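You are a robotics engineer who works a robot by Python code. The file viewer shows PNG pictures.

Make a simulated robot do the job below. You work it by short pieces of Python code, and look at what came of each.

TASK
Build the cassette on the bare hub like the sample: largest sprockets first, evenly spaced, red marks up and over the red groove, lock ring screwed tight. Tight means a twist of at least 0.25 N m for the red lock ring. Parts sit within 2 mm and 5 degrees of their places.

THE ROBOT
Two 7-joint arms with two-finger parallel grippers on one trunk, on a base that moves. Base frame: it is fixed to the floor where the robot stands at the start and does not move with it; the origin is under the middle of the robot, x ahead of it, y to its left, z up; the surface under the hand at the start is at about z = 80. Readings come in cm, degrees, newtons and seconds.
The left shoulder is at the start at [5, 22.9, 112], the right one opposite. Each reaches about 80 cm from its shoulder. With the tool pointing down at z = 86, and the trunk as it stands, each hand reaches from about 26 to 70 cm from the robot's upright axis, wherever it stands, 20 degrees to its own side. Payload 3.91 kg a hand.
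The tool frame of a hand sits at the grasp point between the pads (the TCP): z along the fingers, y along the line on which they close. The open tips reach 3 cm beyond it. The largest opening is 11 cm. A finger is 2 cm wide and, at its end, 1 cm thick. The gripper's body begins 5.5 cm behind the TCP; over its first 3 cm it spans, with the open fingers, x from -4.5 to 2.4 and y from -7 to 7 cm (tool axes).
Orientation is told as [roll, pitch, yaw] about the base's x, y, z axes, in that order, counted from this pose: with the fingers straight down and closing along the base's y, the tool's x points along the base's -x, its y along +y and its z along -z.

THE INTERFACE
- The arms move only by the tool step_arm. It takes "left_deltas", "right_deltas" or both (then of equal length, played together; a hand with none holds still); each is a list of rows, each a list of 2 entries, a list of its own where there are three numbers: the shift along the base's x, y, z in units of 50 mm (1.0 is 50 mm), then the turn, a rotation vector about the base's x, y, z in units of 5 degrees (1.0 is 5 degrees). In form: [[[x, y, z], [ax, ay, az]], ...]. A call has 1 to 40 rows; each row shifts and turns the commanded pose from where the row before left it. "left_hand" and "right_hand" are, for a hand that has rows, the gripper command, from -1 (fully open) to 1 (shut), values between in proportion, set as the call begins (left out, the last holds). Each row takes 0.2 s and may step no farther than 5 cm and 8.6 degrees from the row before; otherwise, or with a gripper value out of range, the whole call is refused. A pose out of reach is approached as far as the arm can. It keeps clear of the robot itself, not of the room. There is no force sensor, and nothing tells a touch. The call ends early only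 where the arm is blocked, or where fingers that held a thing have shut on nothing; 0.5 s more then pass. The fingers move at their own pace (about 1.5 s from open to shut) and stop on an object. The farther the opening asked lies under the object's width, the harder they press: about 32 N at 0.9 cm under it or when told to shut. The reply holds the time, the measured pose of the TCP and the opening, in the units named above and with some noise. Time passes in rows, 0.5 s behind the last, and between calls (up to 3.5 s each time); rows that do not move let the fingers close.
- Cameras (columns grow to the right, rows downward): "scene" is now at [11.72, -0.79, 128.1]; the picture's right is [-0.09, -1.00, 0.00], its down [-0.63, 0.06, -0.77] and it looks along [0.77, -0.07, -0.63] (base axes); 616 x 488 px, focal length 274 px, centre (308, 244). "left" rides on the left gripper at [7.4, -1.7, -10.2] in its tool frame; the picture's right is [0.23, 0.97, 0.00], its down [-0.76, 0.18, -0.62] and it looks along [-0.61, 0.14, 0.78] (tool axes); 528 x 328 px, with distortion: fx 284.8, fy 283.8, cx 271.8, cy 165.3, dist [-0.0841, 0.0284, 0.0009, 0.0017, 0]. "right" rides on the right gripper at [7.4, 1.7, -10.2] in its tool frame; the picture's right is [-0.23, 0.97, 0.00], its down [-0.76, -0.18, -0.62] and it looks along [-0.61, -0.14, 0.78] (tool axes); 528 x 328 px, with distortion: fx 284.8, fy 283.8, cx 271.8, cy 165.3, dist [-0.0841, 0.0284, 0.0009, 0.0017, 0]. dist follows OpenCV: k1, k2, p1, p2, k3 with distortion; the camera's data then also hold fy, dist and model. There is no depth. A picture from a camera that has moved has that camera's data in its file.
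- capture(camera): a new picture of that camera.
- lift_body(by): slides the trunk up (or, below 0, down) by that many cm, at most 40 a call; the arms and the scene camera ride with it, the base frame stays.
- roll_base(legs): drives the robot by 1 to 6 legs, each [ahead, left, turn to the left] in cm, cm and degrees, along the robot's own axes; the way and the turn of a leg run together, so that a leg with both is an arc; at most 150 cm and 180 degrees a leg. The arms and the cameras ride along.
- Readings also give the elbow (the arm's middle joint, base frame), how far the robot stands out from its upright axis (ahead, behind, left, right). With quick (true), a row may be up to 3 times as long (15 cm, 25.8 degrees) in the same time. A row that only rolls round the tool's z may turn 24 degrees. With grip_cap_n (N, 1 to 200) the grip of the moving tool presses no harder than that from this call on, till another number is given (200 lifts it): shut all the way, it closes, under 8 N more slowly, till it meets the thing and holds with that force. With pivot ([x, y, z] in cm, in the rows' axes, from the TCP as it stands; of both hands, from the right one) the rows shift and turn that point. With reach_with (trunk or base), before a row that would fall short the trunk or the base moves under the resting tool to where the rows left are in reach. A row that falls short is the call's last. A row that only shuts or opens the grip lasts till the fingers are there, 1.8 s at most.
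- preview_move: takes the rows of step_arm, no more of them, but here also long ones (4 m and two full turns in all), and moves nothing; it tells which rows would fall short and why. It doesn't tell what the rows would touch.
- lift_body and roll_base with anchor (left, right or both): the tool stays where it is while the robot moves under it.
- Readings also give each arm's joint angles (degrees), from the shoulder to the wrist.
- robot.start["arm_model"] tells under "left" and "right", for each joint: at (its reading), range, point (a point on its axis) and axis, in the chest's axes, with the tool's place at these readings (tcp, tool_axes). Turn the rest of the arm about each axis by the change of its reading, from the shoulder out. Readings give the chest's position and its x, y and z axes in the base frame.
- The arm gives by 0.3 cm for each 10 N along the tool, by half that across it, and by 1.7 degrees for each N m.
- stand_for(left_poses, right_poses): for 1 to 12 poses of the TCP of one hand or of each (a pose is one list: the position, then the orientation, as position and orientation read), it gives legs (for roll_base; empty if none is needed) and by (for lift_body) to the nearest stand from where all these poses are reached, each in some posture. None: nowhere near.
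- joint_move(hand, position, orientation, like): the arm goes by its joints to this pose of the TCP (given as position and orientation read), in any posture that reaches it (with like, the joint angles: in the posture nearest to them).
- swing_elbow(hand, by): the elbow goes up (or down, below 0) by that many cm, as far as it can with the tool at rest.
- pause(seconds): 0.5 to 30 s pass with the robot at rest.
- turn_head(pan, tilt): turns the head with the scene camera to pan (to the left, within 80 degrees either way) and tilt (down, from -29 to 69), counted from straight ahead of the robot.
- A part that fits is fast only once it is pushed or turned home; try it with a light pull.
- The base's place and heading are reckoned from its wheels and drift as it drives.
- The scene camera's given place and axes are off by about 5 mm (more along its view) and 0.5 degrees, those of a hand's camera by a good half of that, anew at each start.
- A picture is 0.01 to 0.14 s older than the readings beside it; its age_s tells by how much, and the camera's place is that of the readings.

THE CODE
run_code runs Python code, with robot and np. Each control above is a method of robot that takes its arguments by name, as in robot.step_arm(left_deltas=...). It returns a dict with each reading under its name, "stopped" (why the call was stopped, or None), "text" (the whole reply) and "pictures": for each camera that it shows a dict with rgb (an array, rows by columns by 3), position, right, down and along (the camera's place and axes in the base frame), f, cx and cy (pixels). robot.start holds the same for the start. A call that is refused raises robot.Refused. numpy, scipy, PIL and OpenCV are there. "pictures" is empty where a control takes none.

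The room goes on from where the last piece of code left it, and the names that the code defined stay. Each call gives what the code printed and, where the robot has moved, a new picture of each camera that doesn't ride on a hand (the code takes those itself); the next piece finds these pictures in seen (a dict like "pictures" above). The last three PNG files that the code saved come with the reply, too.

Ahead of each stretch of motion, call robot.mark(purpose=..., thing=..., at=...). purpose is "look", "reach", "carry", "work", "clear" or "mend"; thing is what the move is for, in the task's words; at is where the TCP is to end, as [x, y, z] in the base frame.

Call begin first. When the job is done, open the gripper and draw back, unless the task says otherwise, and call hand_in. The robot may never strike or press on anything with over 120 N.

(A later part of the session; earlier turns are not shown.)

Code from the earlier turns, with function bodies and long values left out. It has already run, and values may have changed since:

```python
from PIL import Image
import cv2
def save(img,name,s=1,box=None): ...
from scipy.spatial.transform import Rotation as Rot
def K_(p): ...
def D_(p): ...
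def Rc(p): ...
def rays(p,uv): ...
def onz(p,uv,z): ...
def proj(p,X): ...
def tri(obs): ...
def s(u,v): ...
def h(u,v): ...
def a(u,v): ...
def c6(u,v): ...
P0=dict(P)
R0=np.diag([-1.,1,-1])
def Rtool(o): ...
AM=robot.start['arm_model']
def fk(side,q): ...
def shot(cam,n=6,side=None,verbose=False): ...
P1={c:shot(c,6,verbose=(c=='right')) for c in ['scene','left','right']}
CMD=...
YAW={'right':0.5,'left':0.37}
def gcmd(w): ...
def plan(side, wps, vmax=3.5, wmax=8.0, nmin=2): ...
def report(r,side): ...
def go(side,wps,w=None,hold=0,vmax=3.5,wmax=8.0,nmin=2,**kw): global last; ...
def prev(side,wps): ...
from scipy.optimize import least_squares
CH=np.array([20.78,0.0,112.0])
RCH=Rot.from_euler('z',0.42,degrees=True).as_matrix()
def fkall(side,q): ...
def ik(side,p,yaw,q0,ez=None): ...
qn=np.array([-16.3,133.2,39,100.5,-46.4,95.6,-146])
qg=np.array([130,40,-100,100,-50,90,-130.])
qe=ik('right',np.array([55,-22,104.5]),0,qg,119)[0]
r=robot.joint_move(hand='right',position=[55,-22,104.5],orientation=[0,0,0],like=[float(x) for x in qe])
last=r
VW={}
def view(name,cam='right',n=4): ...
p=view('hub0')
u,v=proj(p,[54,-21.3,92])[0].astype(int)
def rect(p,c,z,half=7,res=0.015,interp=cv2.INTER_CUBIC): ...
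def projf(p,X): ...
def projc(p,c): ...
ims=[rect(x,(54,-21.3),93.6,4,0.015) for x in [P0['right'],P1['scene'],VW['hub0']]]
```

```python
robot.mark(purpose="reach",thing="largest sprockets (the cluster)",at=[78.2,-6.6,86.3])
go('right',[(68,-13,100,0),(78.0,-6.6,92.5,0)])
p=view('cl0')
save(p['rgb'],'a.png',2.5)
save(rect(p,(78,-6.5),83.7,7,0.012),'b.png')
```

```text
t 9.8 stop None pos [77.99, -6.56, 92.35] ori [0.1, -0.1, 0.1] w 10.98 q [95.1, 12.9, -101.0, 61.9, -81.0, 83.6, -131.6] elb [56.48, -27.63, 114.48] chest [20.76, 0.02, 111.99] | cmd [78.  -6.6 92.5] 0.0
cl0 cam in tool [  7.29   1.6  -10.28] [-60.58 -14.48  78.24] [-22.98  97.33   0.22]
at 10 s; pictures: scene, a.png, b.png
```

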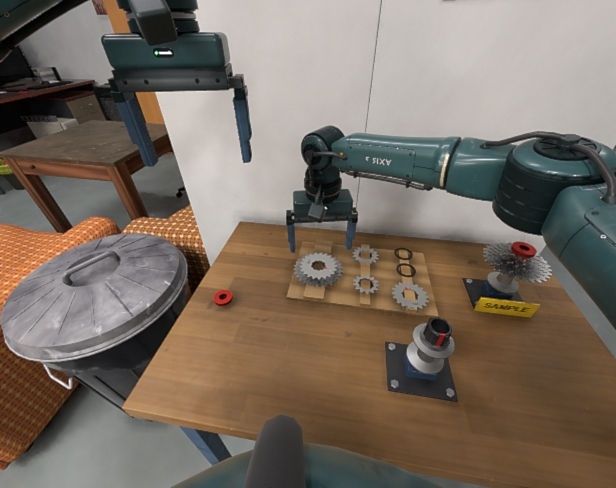

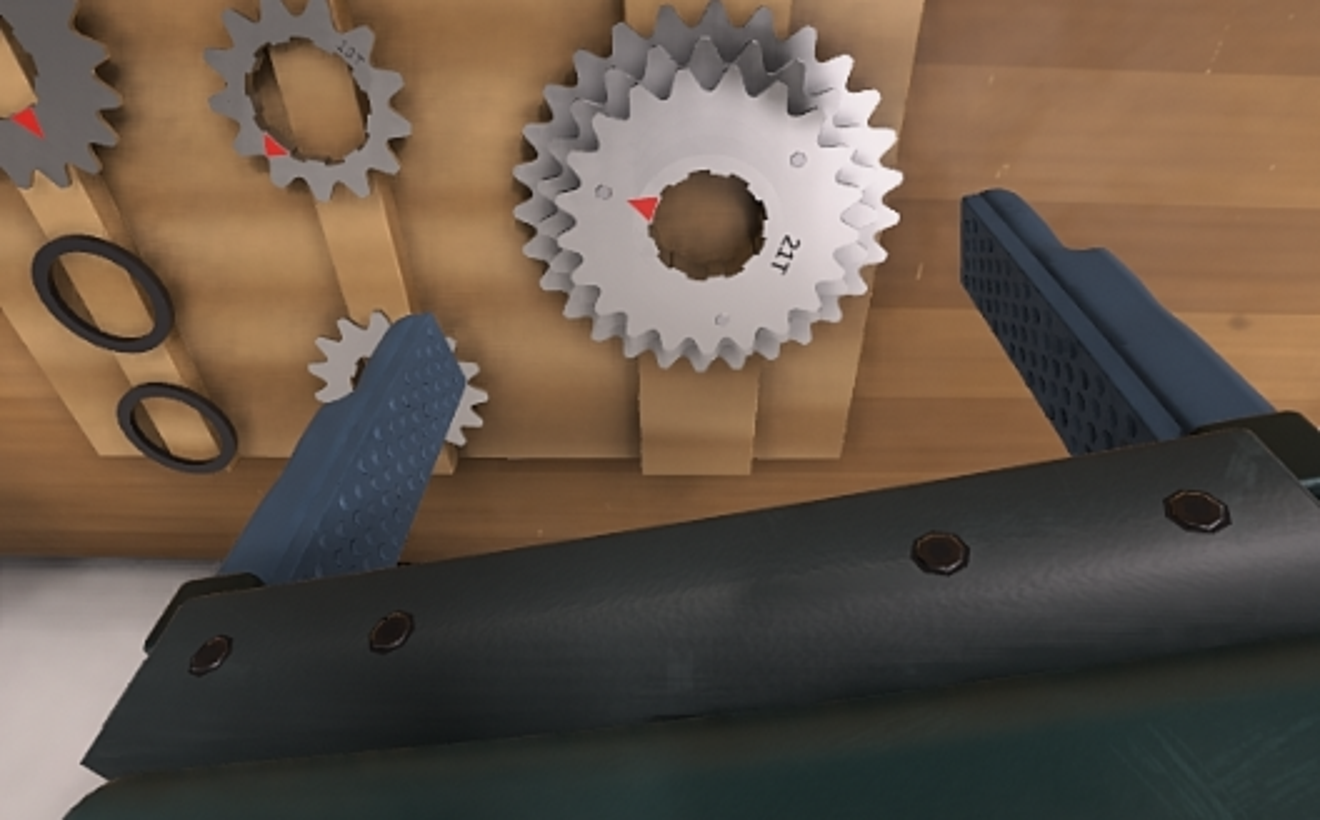

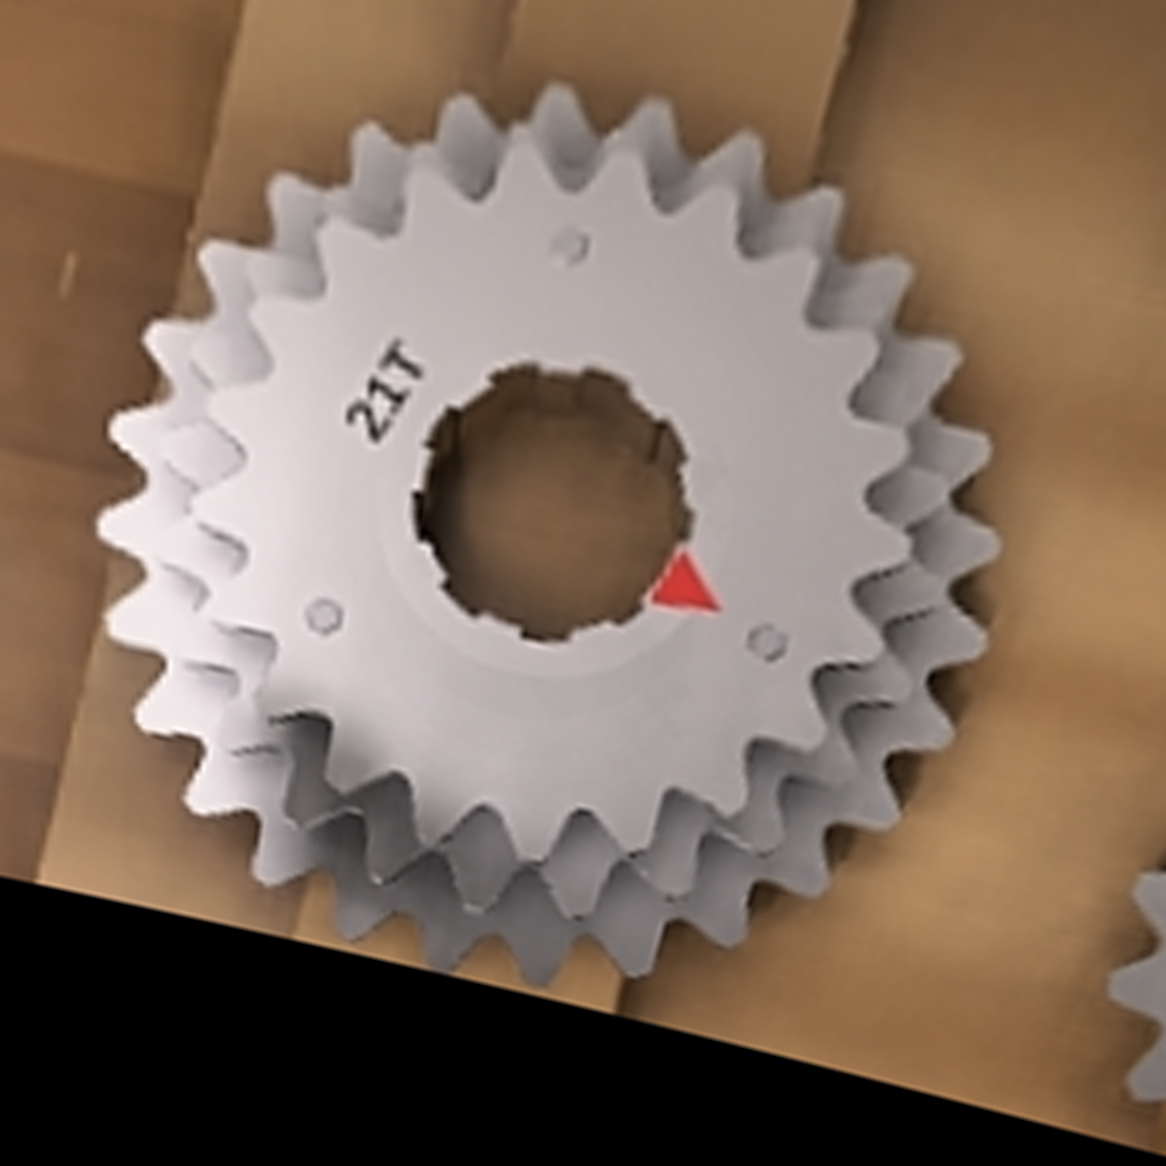

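```python
from scipy.ndimage import map_coordinates, gaussian_filter
# given mount (mean of readings)
def mount_from(views):
    ts=[];Rs=[]
    for p in views:
        Rt=Rtool(p['ori']);ts.append(Rt.T@(p['position']-p['tcp']));Rs.append(Rt.T@Rc(p))
    return np.mean(ts,0),Rot.from_matrix(np.array(Rs)).mean().as_matrix()
P0['right'].update(tcp=np.array([38.13,-29.18,118.17]),ori=np.array([0,0,.1]))
P1['right'].update(tcp=np.array([59.25,-28.96,118.05]),ori=np.array([0,0,.5]))
tg,Rg=mount_from([P0['right'],P1['right'],VW['hub0'],VW['cl0']]);print(tg,Rg*100)
p=VW['cl0']
pts=np.array([[sx*1,sy*5.49,z] for sy in (1,-1) for z in (3,0) for sx in (1,-1)])
uv=projc(p,(pts-tg)@Rg);print(uv)
def overlay(p,uvs,box,s_,name=None,col=(0,255,0),gain=1.0,rad=1):
    im=np.array(Image.fromarray(np.clip(p['rgb'].astype(float)*gain,0,255).astype(np.uint8)).crop(box).resize((int((box[2]-box[0])*s_),int((box[3]-box[1])*s_)),Image.BICUBIC))
    for u,v in uvs: cv2.circle(im,(int(round((u+.5-box[0])*s_-.5)),int(round((v+.5-box[1])*s_-.5))),rad,col,-1)
    if name: Image.fromarray(im).save(name)
    return im
save(np.hstack([overlay(p,uv,(375,65,445,145),11,gain=1.6,rad=3),overlay(P0['right'],uv,(130,115,200,195),11,gain=1.3,rad=3)]),'a.png')
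for k in ['hub0','cl0']:
    p=VW[k];Rt=Rc(p)@Rg.T
    print(k,p['position']-Rt@tg,Rot.from_matrix(Rt@R0).as_euler('xyz',degrees=True),fkall('right',p['q'])[0],p['tcp'],p['cmd'])
```

```text
[  7.27   1.72 -10.29] [[-22.9  -76.11 -60.68]
 [ 97.34 -17.85 -14.36]
 [  0.1  -62.36  78.18]]
[[376.88  79.86]
 [377.4  115.14]
 [398.53 108.29]
 [396.9  147.64]
 [169.19 124.42]
 [184.15 153.28]
 [150.75 157.64]
 [169.83 188.53]]
hub0 [ 55.1  -21.98 104.57] [ 0.07 -0.14 -0.02] [ 55.05 -21.98 104.58] [ 55.1  -22.06 104.53] [ 55.  -22.  104.5   0. ]
cl0 [77.96 -6.69 92.33] [ 0.05 -0.03  0.05] [77.87 -6.6  92.37] [77.99 -6.56 92.35] [78.  -6.6 92.5  0. ]
at 10 s; pictures: a.png
```

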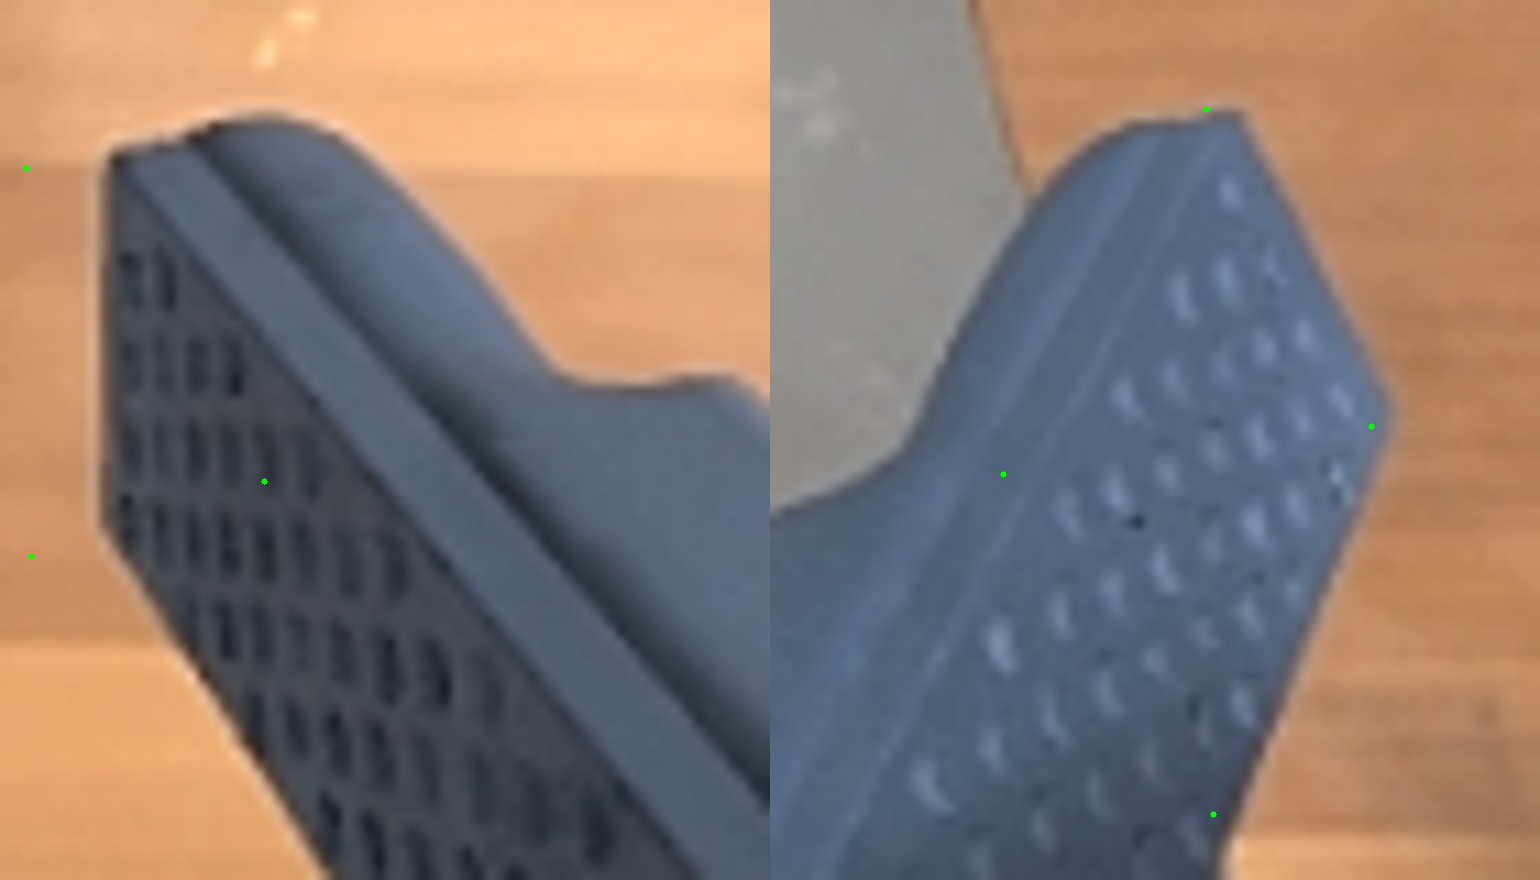

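```python
def RV(v): return Rot.from_rotvec(np.radians(v)).as_matrix()
def rp(N): return 1.27/(2*np.sin(np.pi/N))
def poly_samples(Pv,ts,closed=True,sel=None):
    A=Pv;B=np.roll(Pv,-1,0)
    if sel is not None: A=A[sel];B=B[sel]
    pts=np.concatenate([A+(B-A)*t for t in ts]);tn=np.concatenate([B-A]*len(ts));tn/=np.linalg.norm(tn,axis=1)[:,None]
    return pts,tn
def gear2d(N,sh):
    dt,dr,a_,b_=sh;k=(np.arange(N)+.5)[:,None]
    ang=(k+np.array([-b_,-a_,a_,b_]))*2*np.pi/N; rr=rp(N)+np.array([-dr,dt,dt,-dr])+0*k
    Pv=np.stack([rr*np.cos(ang),rr*np.sin(ang)],-1).reshape(-1,2)
    i=np.arange(4*N)
    p1,t1=poly_samples(Pv,[.3,.5,.7],sel=i%2==0);p2,t2=poly_samples(Pv,[.5],sel=i%4==1)
    return np.r_[p1,p2],np.r_[t1,t2]
def circ2d(r_,n=60,inner=False):
    a_=np.arange(n)*2*np.pi/n
    return r_*np.c_[np.cos(a_),np.sin(a_)],(-1 if inner else 1)*np.c_[-np.sin(a_),np.cos(a_)]
def place(pt,pose,dz=0):
    p2,t2=pt;Rr=Rot.from_euler('z',pose[3],degrees=True).as_matrix()
    if len(pose)>4: Rr=RV([pose[4],pose[5],0])@Rr
    return np.c_[p2,np.full(len(p2),dz)]@Rr.T+pose[:3],np.c_[t2,np.zeros(len(t2))]@Rr.T
X={};PRI={}
def addp(k,v,sig): X[k]=np.array(v,float).ravel();PRI[k]=(X[k].copy(),np.broadcast_to(np.array(sig,float),X[k].shape).copy())
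VW.update(r0=P0['right'],r1=P1['right'],l0=P0['left'],l1=P1['left'],s0=P0['scene'],s1=P1['scene'])
CAMOF=dict(r0='right',r1='right',l0='left',l1='left',s0='scene',s1='scene')
addp('m_right',np.zeros(6),[.3,.3,.4,.3,.3,.3]);addp('m_left',np.zeros(6),[.3,.3,.4,.3,.3,.3]);addp('m_scene',np.zeros(6),[.5,.5,.8,.5,.5,.5])
addp('odo',np.zeros(3),[.4,.4,.4])
def campose(v,X):
    p=VW[v]
    if 'Rc' not in p: p['Rc']=Rc(p)
    m=X['m_'+CAMOF.get(v,'right')];Rr=p['Rc'];t=p['position']+Rr@m[:3];Rr=Rr@RV(m[3:])
    if 'v_'+v in X: e=X['v_'+v];t=t+e[:3];Rr=RV(e[3:])@Rr
    if v in('r0','l0','s0'): o=X['odo'];Q=RV([0,0,o[2]]);t=Q@t+[o[0],o[1],0];Rr=Q@Rr
    return t,Rr
def cal(v):
    t,Rr=campose(v,X);p=dict(VW[v]);p.update(position=t,right=Rr[:,0],down=Rr[:,1],along=Rr[:,2]);return p
MG={'right':(tg,Rg)}
def toolpose(v,X):
    p=VW[v];tg_,Rg_=MG[CAMOF.get(v,'right')]
    if 'Rc' not in p: p['Rc']=Rc(p)
    Rr=p['Rc'];t=p['position']
    if 'v_'+v in X: e=X['v_'+v];t=t+e[:3];Rr=RV(e[3:])@Rr
    Rt=Rr@Rg_.T;return t-Rt@tg_,Rt
def selfmask(v):
    p=VW[v]
    if 'mask' in p: return p['mask']
    im=p['rgb'].astype(int);m=np.zeros(im.shape[:2],bool);c=CAMOF.get(v,'right')
    if c!='scene':
        m=(im[...,2]>im[...,0]*1.18+3)
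        m=cv2.morphologyEx(m.astype(np.uint8),cv2.MORPH_OPEN,np.ones((3,3)));m=cv2.morphologyEx(m,cv2.MORPH_CLOSE,np.ones((9,9)))>0
        yy,xx=np.mgrid[:328,:528]
        m|= (yy>247-0.152*xx-3) if c=='right' else (yy>175+0.152*xx-3)
        m=cv2.dilate(m.astype(np.uint8),np.ones((7,7)))>0
    m[:3]=m[-3:]=True;m[:,:3]=m[:,-3:]=True
    p['mask']=m;return m
class Ob:
    def __init__(s,v,fn,keys,face='away',sig=0.35,mask=True,pol=0,thr=4,keep=None,name=''):
        s.v,s.fn,s.keys,s.face,s.sig,s.mask,s.pol,s.thr,s.keep,s.name=v,fn,keys,face,sig,mask,pol,thr,keep,name
    def uv(s,X,full=False):
        Pw,T=s.fn(X);t,Rr=campose(s.v,X);p=VW[s.v]
        uv=projc(p,(Pw-t)@Rr)
        if not full: return uv
        d=projc(p,(Pw+.01*T-t)@Rr)-uv;d/=np.linalg.norm(d,axis=1)[:,None]
        n=np.c_[-d[:,1],d[:,0]]
        N3=np.c_[T[:,1],-T[:,0],0*T[:,0]];vd=t-Pw;fc=(N3*vd).sum(1)/np.linalg.norm(vd,axis=1)
        ok=np.ones(len(uv),bool)
        if s.face=='away': ok=fc<0.02
        if s.face=='toward': ok=fc>-0.02
        if s.keep: ok&=s.keep(Pw,uv)
        H,W=p['rgb'].shape[:2];ok&=(uv[:,0]>2)&(uv[:,0]<W-3)&(uv[:,1]>2)&(uv[:,1]<H-3)
        if s.mask: ok&=~selfmask(s.v)[np.clip(np.round(uv[:,1]).astype(int),0,H-1),np.clip(np.round(uv[:,0]).astype(int),0,W-1)]
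        return uv,n,ok
    def measure(s,X,rng):
        uv,n,ok=s.uv(X,True);p=VW[s.v]
        if 'spl' not in p:
            from scipy.ndimage import spline_filter
            im=p.get('img',p['rgb']).astype(float);p['spl']=[spline_filter(gaussian_filter(im[...,c],.5)) for c in range(3)]
        ts=np.arange(-rng-.5,rng+.51,.1);Q=uv[:,None]+ts[None,:,None]*n[:,None]
        I=np.stack([map_coordinates(p['spl'][c],[Q[...,1],Q[...,0]],order=3,prefilter=False,mode='nearest') for c in range(3)],-1)
        G=I[:,10:]-I[:,:-10];tt=ts[5:-5];g=np.linalg.norm(G,axis=2)/1.73
        if s.pol: g=g*(np.sign(G.sum(2))==s.pol)
        pk=np.zeros_like(g);pk[:,1:-1]=g[:,1:-1]*((g[:,1:-1]>=g[:,2:])&(g[:,1:-1]>=g[:,:-2]))
        j=(pk*np.exp(-.5*(tt/(rng*.9))**2)).argmax(1);gm=pk[np.arange(len(j)),j]
        s.ok=ok&(gm>s.thr);s.n=n[s.ok];s.m=(uv+tt[j][:,None]*n)[s.ok]
    def res(s,X): return ((s.uv(X)[s.ok]-s.m)*s.n).sum(1)/s.sig
    def deps(s): return list(s.keys)+['m_'+CAMOF.get(s.v,'right'),'v_'+s.v]+(['odo'] if s.v in('r0','l0','s0') else [])
class Pt(Ob):
    def __init__(s,v,fn,keys,m,sig=.5,name='pt'): s.v,s.fn,s.keys,s.m,s.sig,s.name=v,fn,keys,np.array(m,float).reshape(-1,2),sig,name
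    def uv(s,X): t,Rr=campose(s.v,X);return projc(VW[s.v],(np.reshape(s.fn(X),(-1,3))-t)@Rr)
    def measure(s,X,rng): pass
    def res(s,X): return (s.uv(X)-s.m).ravel()/s.sig
def solve(obs,free,rngs=(3,2,1.5,1.2,1.2),verbose=True):
    off={};n=0
    for k in free: off[k]=n;n+=len(X[k])
    for rng in rngs:
        for o in obs: o.measure(X,rng)
        for it in range(3):
            H=np.zeros((n,n));g=np.zeros(n)
            for k in free:
                i=np.arange(off[k],off[k]+len(X[k]));w=1/PRI[k][1]**2;H[i,i]+=w;g[i]+=w*(X[k]-PRI[k][0])
            for o in obs:
                r0=o.res(X)
                if not len(r0): continue
                w=1/(1+(r0/1.2)**2) if not isinstance(o,Pt) else 1/np.sqrt(1+(r0/2)**2);J=[];I=[]
                for k in o.deps():
                    if k not in off: continue
                    for j in range(len(X[k])):
                        X[k][j]+=1e-4;J.append((o.res(X)-r0)/1e-4);X[k][j]-=1e-4;I.append(off[k]+j)
                if not J: continue
                J=np.array(J).T;H[np.ix_(I,I)]+=J.T@(J*w[:,None]);g[I]+=J.T@(w*r0)
            d=-np.linalg.solve(H,g)
            for k in free: X[k]+=d[off[k]:off[k]+len(X[k])]
    sd=np.sqrt(np.diag(np.linalg.inv(H)))
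    if verbose:
        with np.printoptions(precision=3,suppress=True,linewidth=200):
            for k in free: print(k,X[k],'+-',sd[off[k]:off[k]+len(X[k])])
        print([(o.v,o.name,len(o.res(X)),round(float(np.median(np.abs(o.res(X)))*o.sig*1.48),2)) for o in obs if len(o.res(X))])
def show(obs,v,s_=5,box=None,pad=12,gain=1.):
    os_=[o for o in obs if o.v==v];U_=[];M_=[]
    for o in os_:
        if isinstance(o,Pt): U_.append(o.uv(X))
        else: uv,n,ok=o.uv(X,True);U_.append(uv[ok])
    U_=np.concatenate(U_)
    if box is None: box=(int(U_[:,0].min()-pad),int(U_[:,1].min()-pad),int(U_[:,0].max()+pad),int(U_[:,1].max()+pad))
    return overlay(VW[v],U_,box,s_,gain=gain,rad=2 if s_>6 else 1)
addp('sh',[.22,.38,.09,.40],[.2,.001,.05,.05]);addp('pitch',[.48],[.1]);addp('thick',[.18],[.05])
def gearob(v,key,N,lvl=0,**kw): return Ob(v,lambda X:place(gear2d(N,X['sh']),X[key],-lvl*X['pitch'][0]),[key,'sh','pitch'],name=f'g{N}',**kw)
def fingerpts(v):
    def fn(X):
        t,Rt=toolpose(v,X);w=VW[v].get('w',11.)/2;hw,zt=X['fing']
        return np.array([[hw,w,zt],[-hw,w,zt],[hw,-w,zt],[-hw,-w,zt]])@Rt.T+t
    return fn
addp('fing',[.98,2.98],[.04,.03])
def f11(u,v,x0,y0): return (x0+(u+.5)/11-.5,y0+(v+.5)/11-.5)
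fobs=[Pt('cl0',fingerpts('cl0'),['fing'],[f11(103,158,375,65),f11(102,525,375,65),f11(1240-770,110,130,115),f11(1398-770,410,130,115)],sig=.4,name='fing')]
# coarse start from the pointed centres
addp('cl',[78.9,-6.15,83.2,-123],[2,2,2,10]);addp('g18',[69.2,-24.9,82.3,6],[2,2,2,10]);addp('g13',[72.9,-16.1,82.6,-60],[2,2,2,10]);addp('g15',[82.7,-18.5,82.3,106],[2,2,2,10])
def q25(u,v): return ((u+.5)/2.5-.5,(v+.5)/2.5-.5)
def cpt(v,k,uv): return Pt(v,lambda X:X[k][:3],[k],q25(*uv),sig=1.)
co=[cpt('cl0','cl',(708,227)),cpt('l1','cl',(365,159)),cpt('hub0','cl',(1030,437)),cpt('cl0','g13',(309,103)),cpt('hub0','g13',(853,381)),cpt('r1','g13',(911,200)),cpt('hub0','g18',(688,356)),cpt('r1','g18',(774,175)),cpt('r1','g15',(884,326)),cpt('l1','g15',(182,172))]
solve(fobs+co,['m_right','m_left','fing','cl','g18','g13','g15'],rngs=(1,))
gob=[gearob('cl0','cl',21),gearob('cl0','cl',28,2),gearob('cl0','g13',13),gearob('cl0','g18',18),gearob('cl0','g15',15),gearob('hub0','g13',13),gearob('hub0','g18',18),gearob('hub0','cl',28,2),gearob('r1','g13',13),gearob('r1','g18',18),gearob('r1','g15',15)]
save(show(gob,'cl0',4),'a.png');save(show(gob,'hub0',7),'b.png');save(show(gob,'r1',7),'c.png')
```

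```text
m_right [-0.223 -0.011  0.243 -0.192 -0.089  0.133] +- [0.073 0.053 0.038 0.189 0.239 0.109]
m_left [ 0.206  0.137  0.259 -0.145  0.206  0.017] +- [0.238 0.227 0.358 0.25  0.251 0.278]
fing [0.934 2.978] +- [0.011 0.03 ]
cl [  79.335   -6.469   82.985 -123.   ] +- [ 0.174  0.076  0.356 10.   ]
g18 [ 69.751 -25.232  81.805   6.   ] +- [ 0.374  0.159  0.64  10.   ]
g13 [ 73.388 -16.465  82.147 -60.   ] +- [ 0.074  0.127  0.196 10.   ]
g15 [ 82.98  -18.793  82.329 106.   ] +- [ 0.287  0.197  0.473 10.   ]
[('cl0', 'fing', 8, 0.14), ('cl0', 'pt', 2, 0.33), ('l1', 'pt', 2, 0.5), ('hub0', 'pt', 2, 0.23), ('cl0', 'pt', 2, 0.25), ('hub0', 'pt', 2, 0.31), ('r1', 'pt', 2, 0.41), ('hub0', 'pt', 2, 0.24), ('r1', 'pt', 2, 0.29), ('r1', 'pt', 2, 0.05), ('l1', 'pt', 2, 0.05)]
at 10 s; pictures: a.png, b.png, c.png
```

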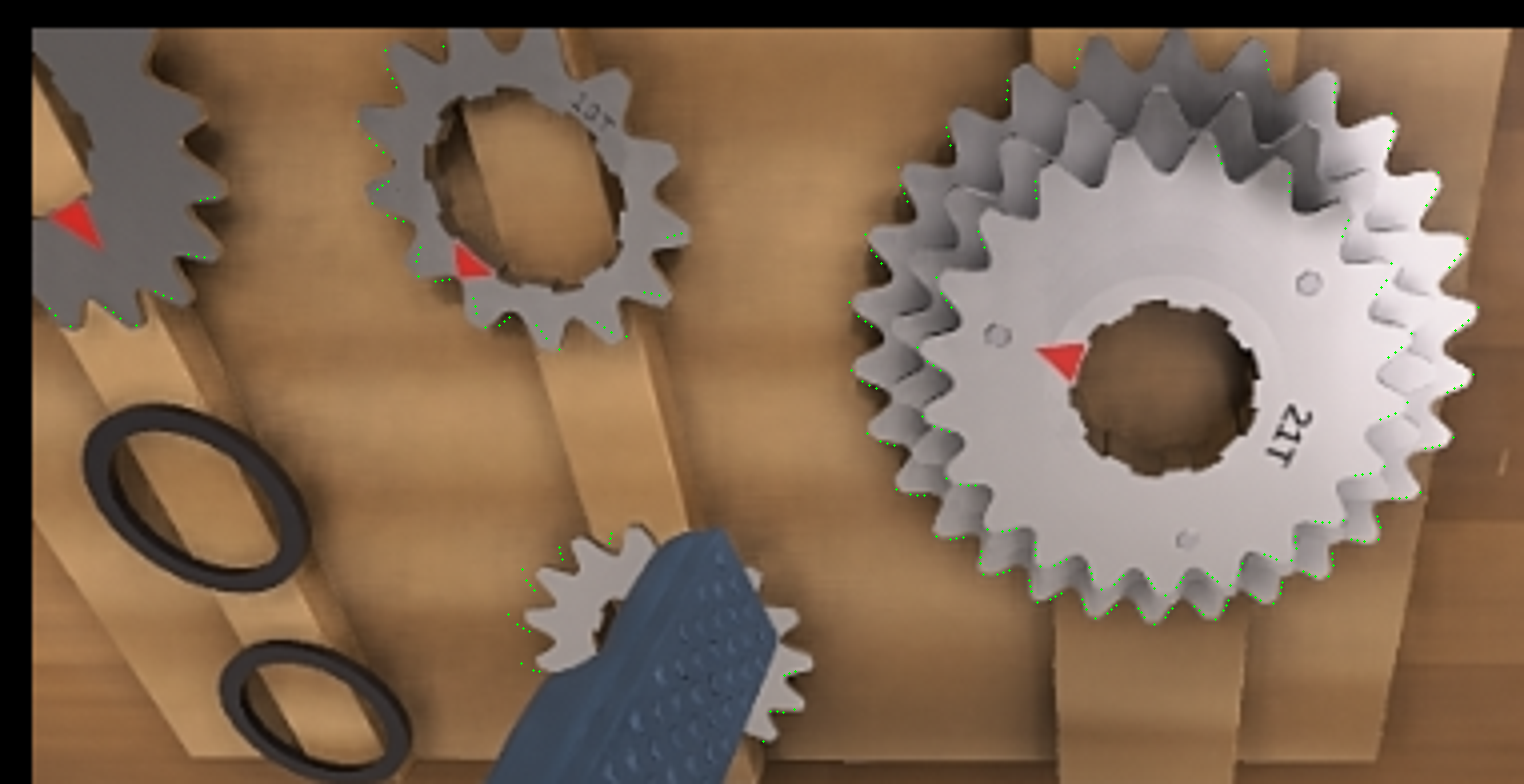

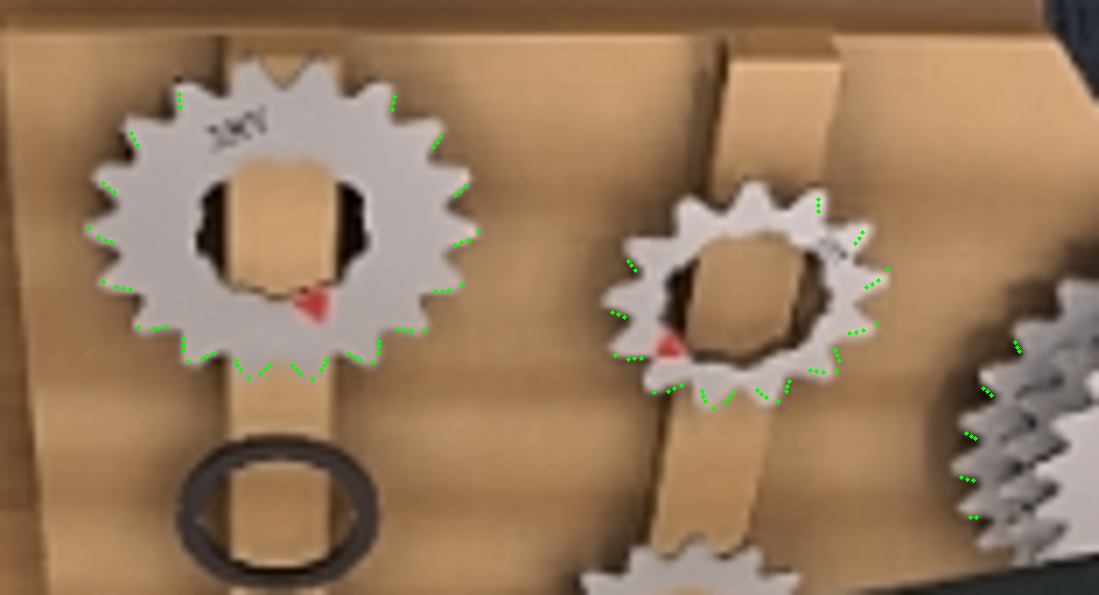

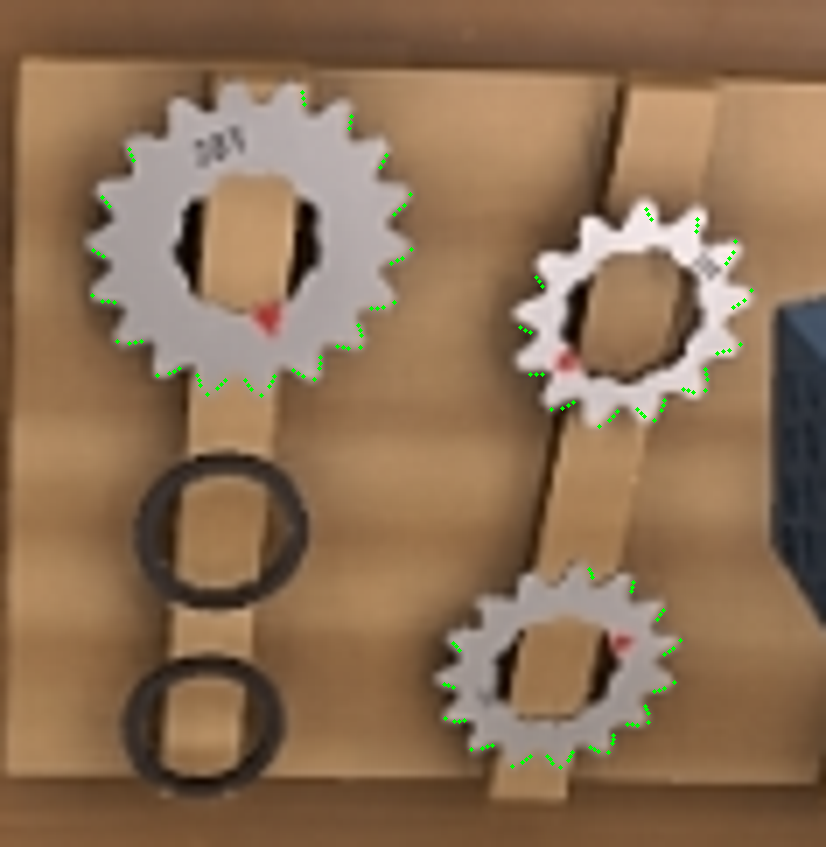

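```python
addp('sp1',[76.9,-26.9,82.1,0],[2,2,2,1e-3]);addp('sp2',[82.9,-28.4,82.1,0],[2,2,2,1e-3]);addp('spd',[1.8,2.3,.3],[.3,.3,.2])
co2=[cpt('cl0','sp1',(103,291)),cpt('cl0','sp2',(178,427)),cpt('hub0','sp1',(687,458)),cpt('r1','sp1',(764,277)),cpt('r1','sp2',(758,346))]
solve(co2,['sp1','sp2'],rngs=(1,))
def ringobs(v,key,**kw):
    return [Ob(v,lambda X:place(circ2d(X['spd'][1]),X[key]),[key,'spd'],name='spo',**kw),
            Ob(v,lambda X:place(circ2d(X['spd'][0],inner=True),X[key]),[key,'spd'],name='spi',**kw),
            Ob(v,lambda X:place(circ2d(X['spd'][1]),X[key],-X['spd'][2]),[key,'spd'],face='toward',name='spob',**kw),
            Ob(v,lambda X:place(circ2d(X['spd'][0],inner=True),X[key],-X['spd'][2]),[key,'spd'],face='toward',name='spib',**kw)]
sob=ringobs('cl0','sp1')+ringobs('cl0','sp2')+ringobs('hub0','sp1')+ringobs('r1','sp1')+ringobs('r1','sp2')
def gearlow(v,key,N,lvl=0,**kw): return Ob(v,lambda X:place(gear2d(N,X['sh']),X[key],-lvl*X['pitch'][0]-X['thick'][0]),[key,'sh','pitch','thick'],name=f'g{N}b',face='toward',sig=.6,**kw)
gob+= [gearlow('cl0','cl',28,2),gearlow('cl0','g13',13),gearlow('hub0','g13',13),gearlow('hub0','g18',18),gearlow('r1','g13',13),gearlow('r1','g18',18),gearlow('r1','g15',15)]
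X['g15'][:3]=onz(cal('r1'),q25(884,326),81.9);X['g13'][3]=-62;X['cl'][3]=-122.7
for v in ['cl0','hub0','r1']: addp('v_'+v,np.zeros(6),[.04]*3+[.05]*3)
free=['m_right','fing','cl','g18','g13','g15','sp1','sp2','spd','sh','pitch','thick','v_cl0','v_hub0','v_r1']
import time;t0=time.time()
solve(fobs+gob+sob,free,rngs=(2.5,2,1.5,1.2,1.2));print(time.time()-t0)
save(show(gob+sob,'cl0',4),'a.png');save(show(gob+sob,'hub0',7),'b.png')
```

```text
sp1 [ 77.084 -27.004  81.835   0.   ] +- [0.084 0.121 0.143 0.001]
sp2 [ 82.947 -28.397  81.835   0.   ] +- [0.141 0.194 0.207 0.001]
[('cl0', 'pt', 2, 0.37), ('cl0', 'pt', 2, 0.08), ('hub0', 'pt', 2, 0.4), ('r1', 'pt', 2, 0.34), ('r1', 'pt', 2, 0.16)]
m_right [-0.198 -0.017  0.245 -0.208 -0.176  0.165] +- [0.023 0.029 0.037 0.073 0.071 0.076]
fing [0.934 2.978] +- [0.011 0.03 ]
cl [  79.45    -6.459   82.818 -123.652] +- [0.048 0.041 0.066 0.096]
g18 [ 69.767 -25.316  81.801   6.377] +- [0.046 0.039 0.071 0.119]
g13 [ 73.412 -16.521  82.126 -63.672] +- [0.045 0.036 0.071 0.116]
g15 [ 83.354 -18.849  81.84  106.177] +- [0.059 0.044 0.076 0.191]
sp1 [ 77.237 -27.144  81.928   0.   ] +- [0.053 0.042 0.072 0.001]
sp2 [ 83.068 -28.565  81.937   0.   ] +- [0.061 0.047 0.075 0.001]
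spd [1.759 2.245 0.308] +- [0.005 0.006 0.012]
sh [0.228 0.38  0.117 0.389] +- [0.008 0.001 0.004 0.006]
pitch [0.497] +- [0.006]
thick [0.052] +- [0.018]
v_cl0 [-0.008  0.017  0.024  0.023 -0.022 -0.017] +- [0.037 0.037 0.036 0.042 0.043 0.041]
v_hub0 [ 0.003 -0.004 -0.027 -0.009  0.018  0.011] +- [0.032 0.033 0.033 0.042 0.041 0.039]
v_r1 [ 0.004 -0.013  0.004 -0.012 -0.    -0.007] +- [0.034 0.035 0.036 0.041 0.04  0.039]
[('cl0', 'fing', 8, 0.14), ('cl0', 'g21', 86, 0.15), ('cl0', 'g28', 130, 0.15), ('cl0', 'g13', 48, 0.15), ('cl0', 'g18', 16, 0.14), ('cl0', 'g15', 26, 0.14), ('hub0', 'g13', 46, 0.15), ('hub0', 'g18', 63, 0.15), ('hub0', 'g28', 15, 0.15), ('r1', 'g13', 49, 0.14), ('r1', 'g18', 68, 0.15), ('r1', 'g15', 56, 0.15), ('cl0', 'g28b', 78, 0.16), ('cl0', 'g13b', 44, 0.3), ('hub0', 'g13b', 48, 0.15), ('hub0', 'g18b', 60, 0.15), ('r1', 'g13b', 45, 0.15), ('r1', 'g18b', 60, 0.15), ('r1', 'g15b', 52, 0.29), ('cl0', 'spo', 32, 0.14), ('cl0', 'spi', 27, 0.15), ('cl0', 'spob', 29, 0.15), ('cl0', 'spib', 32, 0.15), ('cl0', 'spo', 32, 0.14), ('cl0', 'spi', 27, 0.15), ('cl0', 'spob', 29, 0.14), ('cl0', 'spib', 31, 0.15), ('hub0', 'spo', 32, 0.14), ('hub0', 'spi', 28, 0.22), ('hub0', 'spob', 29, 0.14), ('hub0', 'spib', 30, 0.15), ('r1', 'spo', 33, 0.15), ('r1', 'spi', 29, 0.16), ('r1', 'spob', 29, 0.14), ('r1', 'spib', 29, 0.16), ('r1', 'spo', 32, 0.16), ('r1', 'spi', 28, 0.31), ('r1', 'spob', 29, 0.12), ('r1', 'spib', 32, 0.29)]
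1.8574814796447754
at 10 s; pictures: a.png, b.png
```

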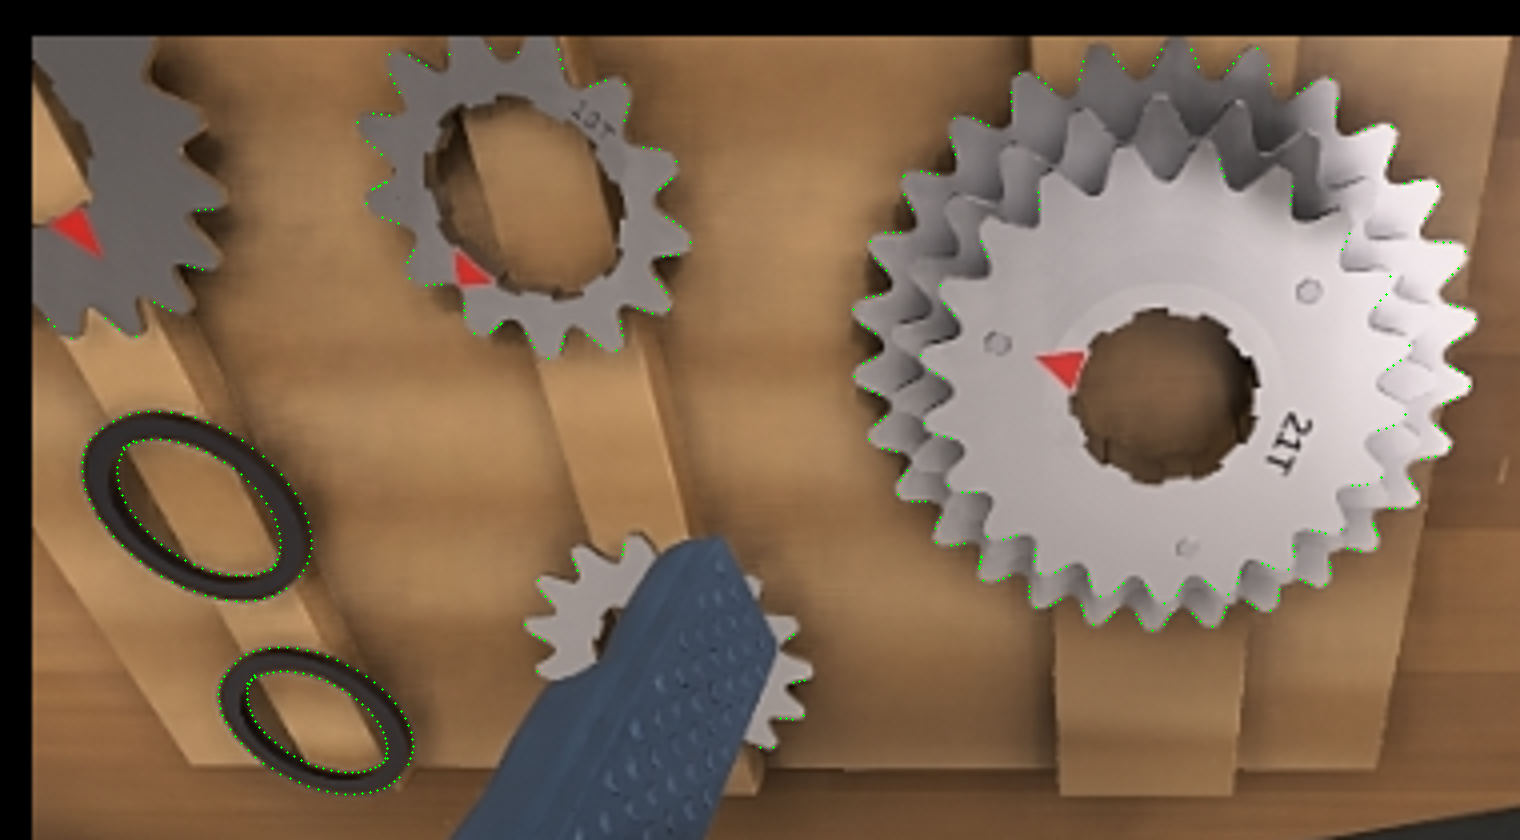

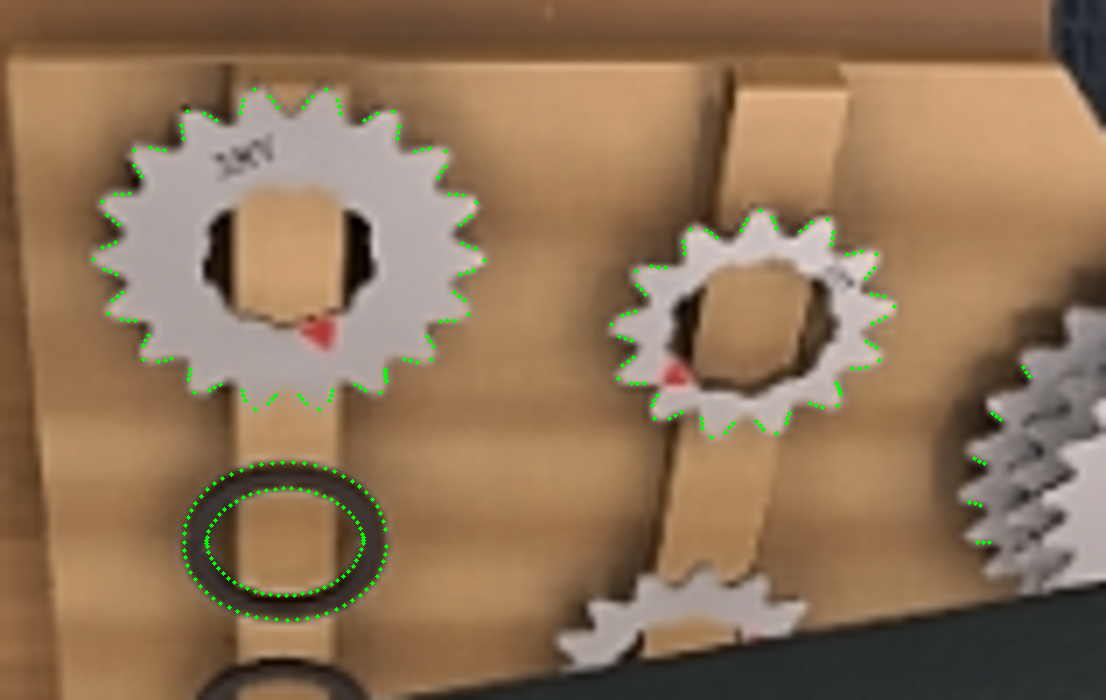

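```python
def spt(v,k,uv): return Pt(v,lambda X:X[k][:3],[k],uv,sig=1.)
c3=[spt('r0','g18',c6(823,628)),spt('r0','g13',c6(1085,670)),spt('s0','cl',a(345,322)),spt('s0','g15',a(805,250)),spt('s0','g13',a(793,468)),spt('s0','sp1',a(1185,360)),spt('s0','sp2',a(1176,233)),
    spt('s1','g18',(370+283/7-.5,230+458/7-.5)),spt('s1','sp1',(370+253/7-.5,230+277/7-.5)),spt('s1','sp2',(370+234/7-.5,230+162/7-.5)),cpt('l1','cl',(365,159)),cpt('l1','g15',(182,172)),spt('l0','cl',h(304,331)),spt('l0','g18',h(93,203))]
solve(c3,['odo','m_scene','m_left'],rngs=(1,))
gob2=[]
for v,lst in dict(r0=['g18','g13'],s1=['g18','g13','g15','cl'],l1=['g15','cl','g13'],l0=['cl','g18'],s0=['g13','g15','cl']).items():
    addp('v_'+v,np.zeros(6),[.04]*3+[.05]*3)
    for k in lst:
        N,lv=(28,2) if k=='cl' else (int(k[1:]),0)
        gob2+=[gearob(v,k,N,lv,sig=.5),gearlow(v,k,N,lv)]
gob2+=ringobs('s1','sp1',sig=.5)+ringobs('s1','sp2',sig=.5)+ringobs('r0','sp1',sig=.5)
free2=['odo','m_scene','m_left']+['v_'+v for v in ['r0','s1','l1','l0','s0']]
solve(gob2,free2,rngs=(2,1.5,1.2),verbose=False)
solve(fobs+gob+sob+gob2,free+free2,rngs=(1.2,1.2))
print(tri([(cal('hub0'),(222+57.6-.5,53.7-.5)),(cal('r0'),c6(972,416)),(cal('s1'),(370+491/7-.5,230+669/7-.5)),(cal('s0'),a(1347,575))]))
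Hc=tri([(cal('hub0'),(222+57.6-.5,53.7-.5)),(cal('r0'),c6(972,416)),(cal('s1'),(370+491/7-.5,230+669/7-.5)),(cal('s0'),a(1347,575))])[0]
def gam(im,g=.6): return (255*(im/255.)**g).astype(np.uint8)
save(gam(rect(cal('hub0'),Hc,Hc[2],2.5,0.005)),'a.png')
save(gam(rect(cal('cl0'),X['cl'],X['cl'][2],2.5,0.005),.8),'b.png')
save(gam(VW['s1']['rgb']),'c.png',18,(408,312,462,366))
```

```text
odo [-0.075 -0.116 -0.066] +- [0.153 0.298 0.235]
m_scene [-0.212  0.013  0.154 -0.042 -0.278 -0.005] +- [0.39  0.378 0.49  0.282 0.29  0.364]
m_left [ 0.135  0.1    0.59  -0.093  0.268  0.017] +- [0.22  0.218 0.297 0.235 0.223 0.247]
[('r0', 'pt', 2, 0.75), ('r0', 'pt', 2, 0.33), ('s0', 'pt', 2, 0.18), ('s0', 'pt', 2, 0.16), ('s0', 'pt', 2, 0.16), ('s0', 'pt', 2, 0.07), ('s0', 'pt', 2, 0.1), ('s1', 'pt', 2, 0.53), ('s1', 'pt', 2, 0.32), ('s1', 'pt', 2, 0.34), ('l1', 'pt', 2, 0.32), ('l1', 'pt', 2, 0.82), ('l0', 'pt', 2, 0.95), ('l0', 'pt', 2, 0.29)]
m_right [-0.195  0.004  0.236 -0.149 -0.192  0.174] +- [0.021 0.027 0.037 0.064 0.065 0.071]
fing [0.934 2.972] +- [0.011 0.03 ]
cl [  79.432   -6.469   82.807 -123.666] +- [0.046 0.039 0.064 0.088]
g18 [ 69.732 -25.326  81.816   6.322] +- [0.044 0.036 0.068 0.106]
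g13 [ 73.385 -16.532  82.128 -63.695] +- [0.042 0.035 0.067 0.108]
g15 [ 83.329 -18.873  81.83  106.207] +- [0.054 0.041 0.071 0.151]
sp1 [ 77.206 -27.157  81.932  -0.   ] +- [0.05  0.04  0.068 0.001]
sp2 [ 83.041 -28.586  81.928   0.   ] +- [0.057 0.044 0.071 0.001]
spd [1.759 2.244 0.304] +- [0.005 0.005 0.011]
sh [0.229 0.38  0.12  0.395] +- [0.007 0.001 0.004 0.006]
pitch [0.499] +- [0.006]
thick [0.027] +- [0.013]
v_cl0 [-0.015  0.009  0.023  0.018 -0.007 -0.02 ] +- [0.035 0.036 0.035 0.041 0.042 0.039]
v_hub0 [ 0.004 -0.008 -0.02  -0.016  0.017  0.01 ] +- [0.032 0.032 0.032 0.041 0.04  0.038]
v_r1 [ 0.006 -0.015  0.011 -0.015 -0.007 -0.021] +- [0.033 0.034 0.035 0.04  0.038 0.038]
odo [-0.044  0.121 -0.247] +- [0.068 0.109 0.076]
m_scene [-0.324  0.464  0.522  0.253 -0.089 -0.042] +- [0.131 0.122 0.097 0.099 0.118 0.088]
m_left [ 0.031 -0.211  0.864 -0.175  0.228 -0.139] +- [0.096 0.123 0.098 0.121 0.119 0.098]
v_r0 [ 0.003  0.012 -0.001  0.015 -0.007  0.014] +- [0.038 0.037 0.037 0.045 0.041 0.045]
v_s1 [-0.018 -0.013 -0.002 -0.036  0.005 -0.014] +- [0.039 0.038 0.038 0.045 0.041 0.044]
v_l1 [ 0.024  0.027  0.025  0.012 -0.054  0.034] +- [0.038 0.037 0.037 0.044 0.045 0.045]
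v_l0 [-0.021 -0.026 -0.034 -0.008  0.05  -0.027] +- [0.038 0.038 0.037 0.044 0.045 0.045]
v_s0 [ 0.018  0.015 -0.001  0.036 -0.008  0.015] +- [0.039 0.038 0.038 0.045 0.041 0.044]
[('cl0', 'fing', 8, 0.13), ('cl0', 'g21', 87, 0.15), ('cl0', 'g28', 130, 0.15), ('cl0', 'g13', 48, 0.14), ('cl0', 'g18', 16, 0.14), ('cl0', 'g15', 26, 0.14), ('hub0', 'g13', 46, 0.14), ('hub0', 'g18', 64, 0.15), ('hub0', 'g28', 15, 0.14), ('r1', 'g13', 49, 0.14), ('r1', 'g18', 68, 0.15), ('r1', 'g15', 53, 0.15), ('cl0', 'g28b', 78, 0.16), ('cl0', 'g13b', 44, 0.29), ('hub0', 'g13b', 48, 0.15), ('hub0', 'g18b', 60, 0.14), ('r1', 'g13b', 45, 0.15), ('r1', 'g18b', 60, 0.15), ('r1', 'g15b', 52, 0.26), ('cl0', 'spo', 32, 0.14), ('cl0', 'spi', 27, 0.14), ('cl0', 'spob', 29, 0.15), ('cl0', 'spib', 32, 0.15), ('cl0', 'spo', 32, 0.07), ('cl0', 'spi', 27, 0.15), ('cl0', 'spob', 29, 0.14), ('cl0', 'spib', 31, 0.14), ('hub0', 'spo', 32, 0.14), ('hub0', 'spi', 28, 0.16), ('hub0', 'spob', 29, 0.15), ('hub0', 'spib', 30, 0.16), ('r1', 'spo', 33, 0.15), ('r1', 'spi', 29, 0.15), ('r1', 'spob', 29, 0.15), ('r1', 'spib', 29, 0.3), ('r1', 'spo', 32, 0.16), ('r1', 'spi', 28, 0.28), ('r1', 'spob', 29, 0.13), ('r1', 'spib', 32, 0.29), ('r0', 'g18', 67, 0.15), ('r0', 'g18b', 62, 0.15), ('r0', 'g13', 49, 0.15), ('r0', 'g13b', 43, 0.15), ('s1', 'g18', 64, 0.15), ('s1', 'g18b', 62, 0.16), ('s1', 'g13', 42, 0.15), ('s1', 'g13b', 48, 0.29), ('s1', 'g15', 53, 0.17), ('s1', 'g15b', 52, 0.3), ('s1', 'g28', 93, 0.15), ('s1', 'g28b', 97, 0.43), ('l1', 'g15', 56, 0.07), ('l1', 'g15b', 53, 0.29), ('l1', 'g28', 81, 0.14), ('l1', 'g28b', 82, 0.29), ('l1', 'g13', 32, 0.14), ('l1', 'g13b', 21, 0.15), ('l0', 'g28', 60, 0.31), ('l0', 'g28b', 63, 0.45), ('l0', 'g18', 67, 0.15), ('l0', 'g18b', 62, 0.29), ('s0', 'g13', 46, 0.16), ('s0', 'g13b',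 45, 0.16), ('s0', 'g15', 52, 0.43), ('s0', 'g15b', 47, 0.32), ('s0', 'g28', 97, 0.45), ('s0', 'g28b', 93, 0.58), ('s1', 'spo', 31, 0.29), ('s1', 'spi', 26, 0.22), ('s1', 'spob', 30, 0.15), ('s1', 'spib', 30, 0.3), ('s1', 'spo', 31, 0.28), ('s1', 'spi', 24, 0.31), ('s1', 'spob', 29, 0.14), ('s1', 'spib', 29, 0.14), ('r0', 'spo', 1, 0.0), ('r0', 'spi', 27, 0.3), ('r0', 'spob', 29, 0.29), ('r0', 'spib', 3, 0.15)]
(array([ 54.56, -21.52,  92.95]), [array([0.4, 1. ]), array([0.4, 0.4]), array([0.6, 0.5]), array([0. , 0.3])])
at 10 s; pictures: a.png, b.png, c.png
```

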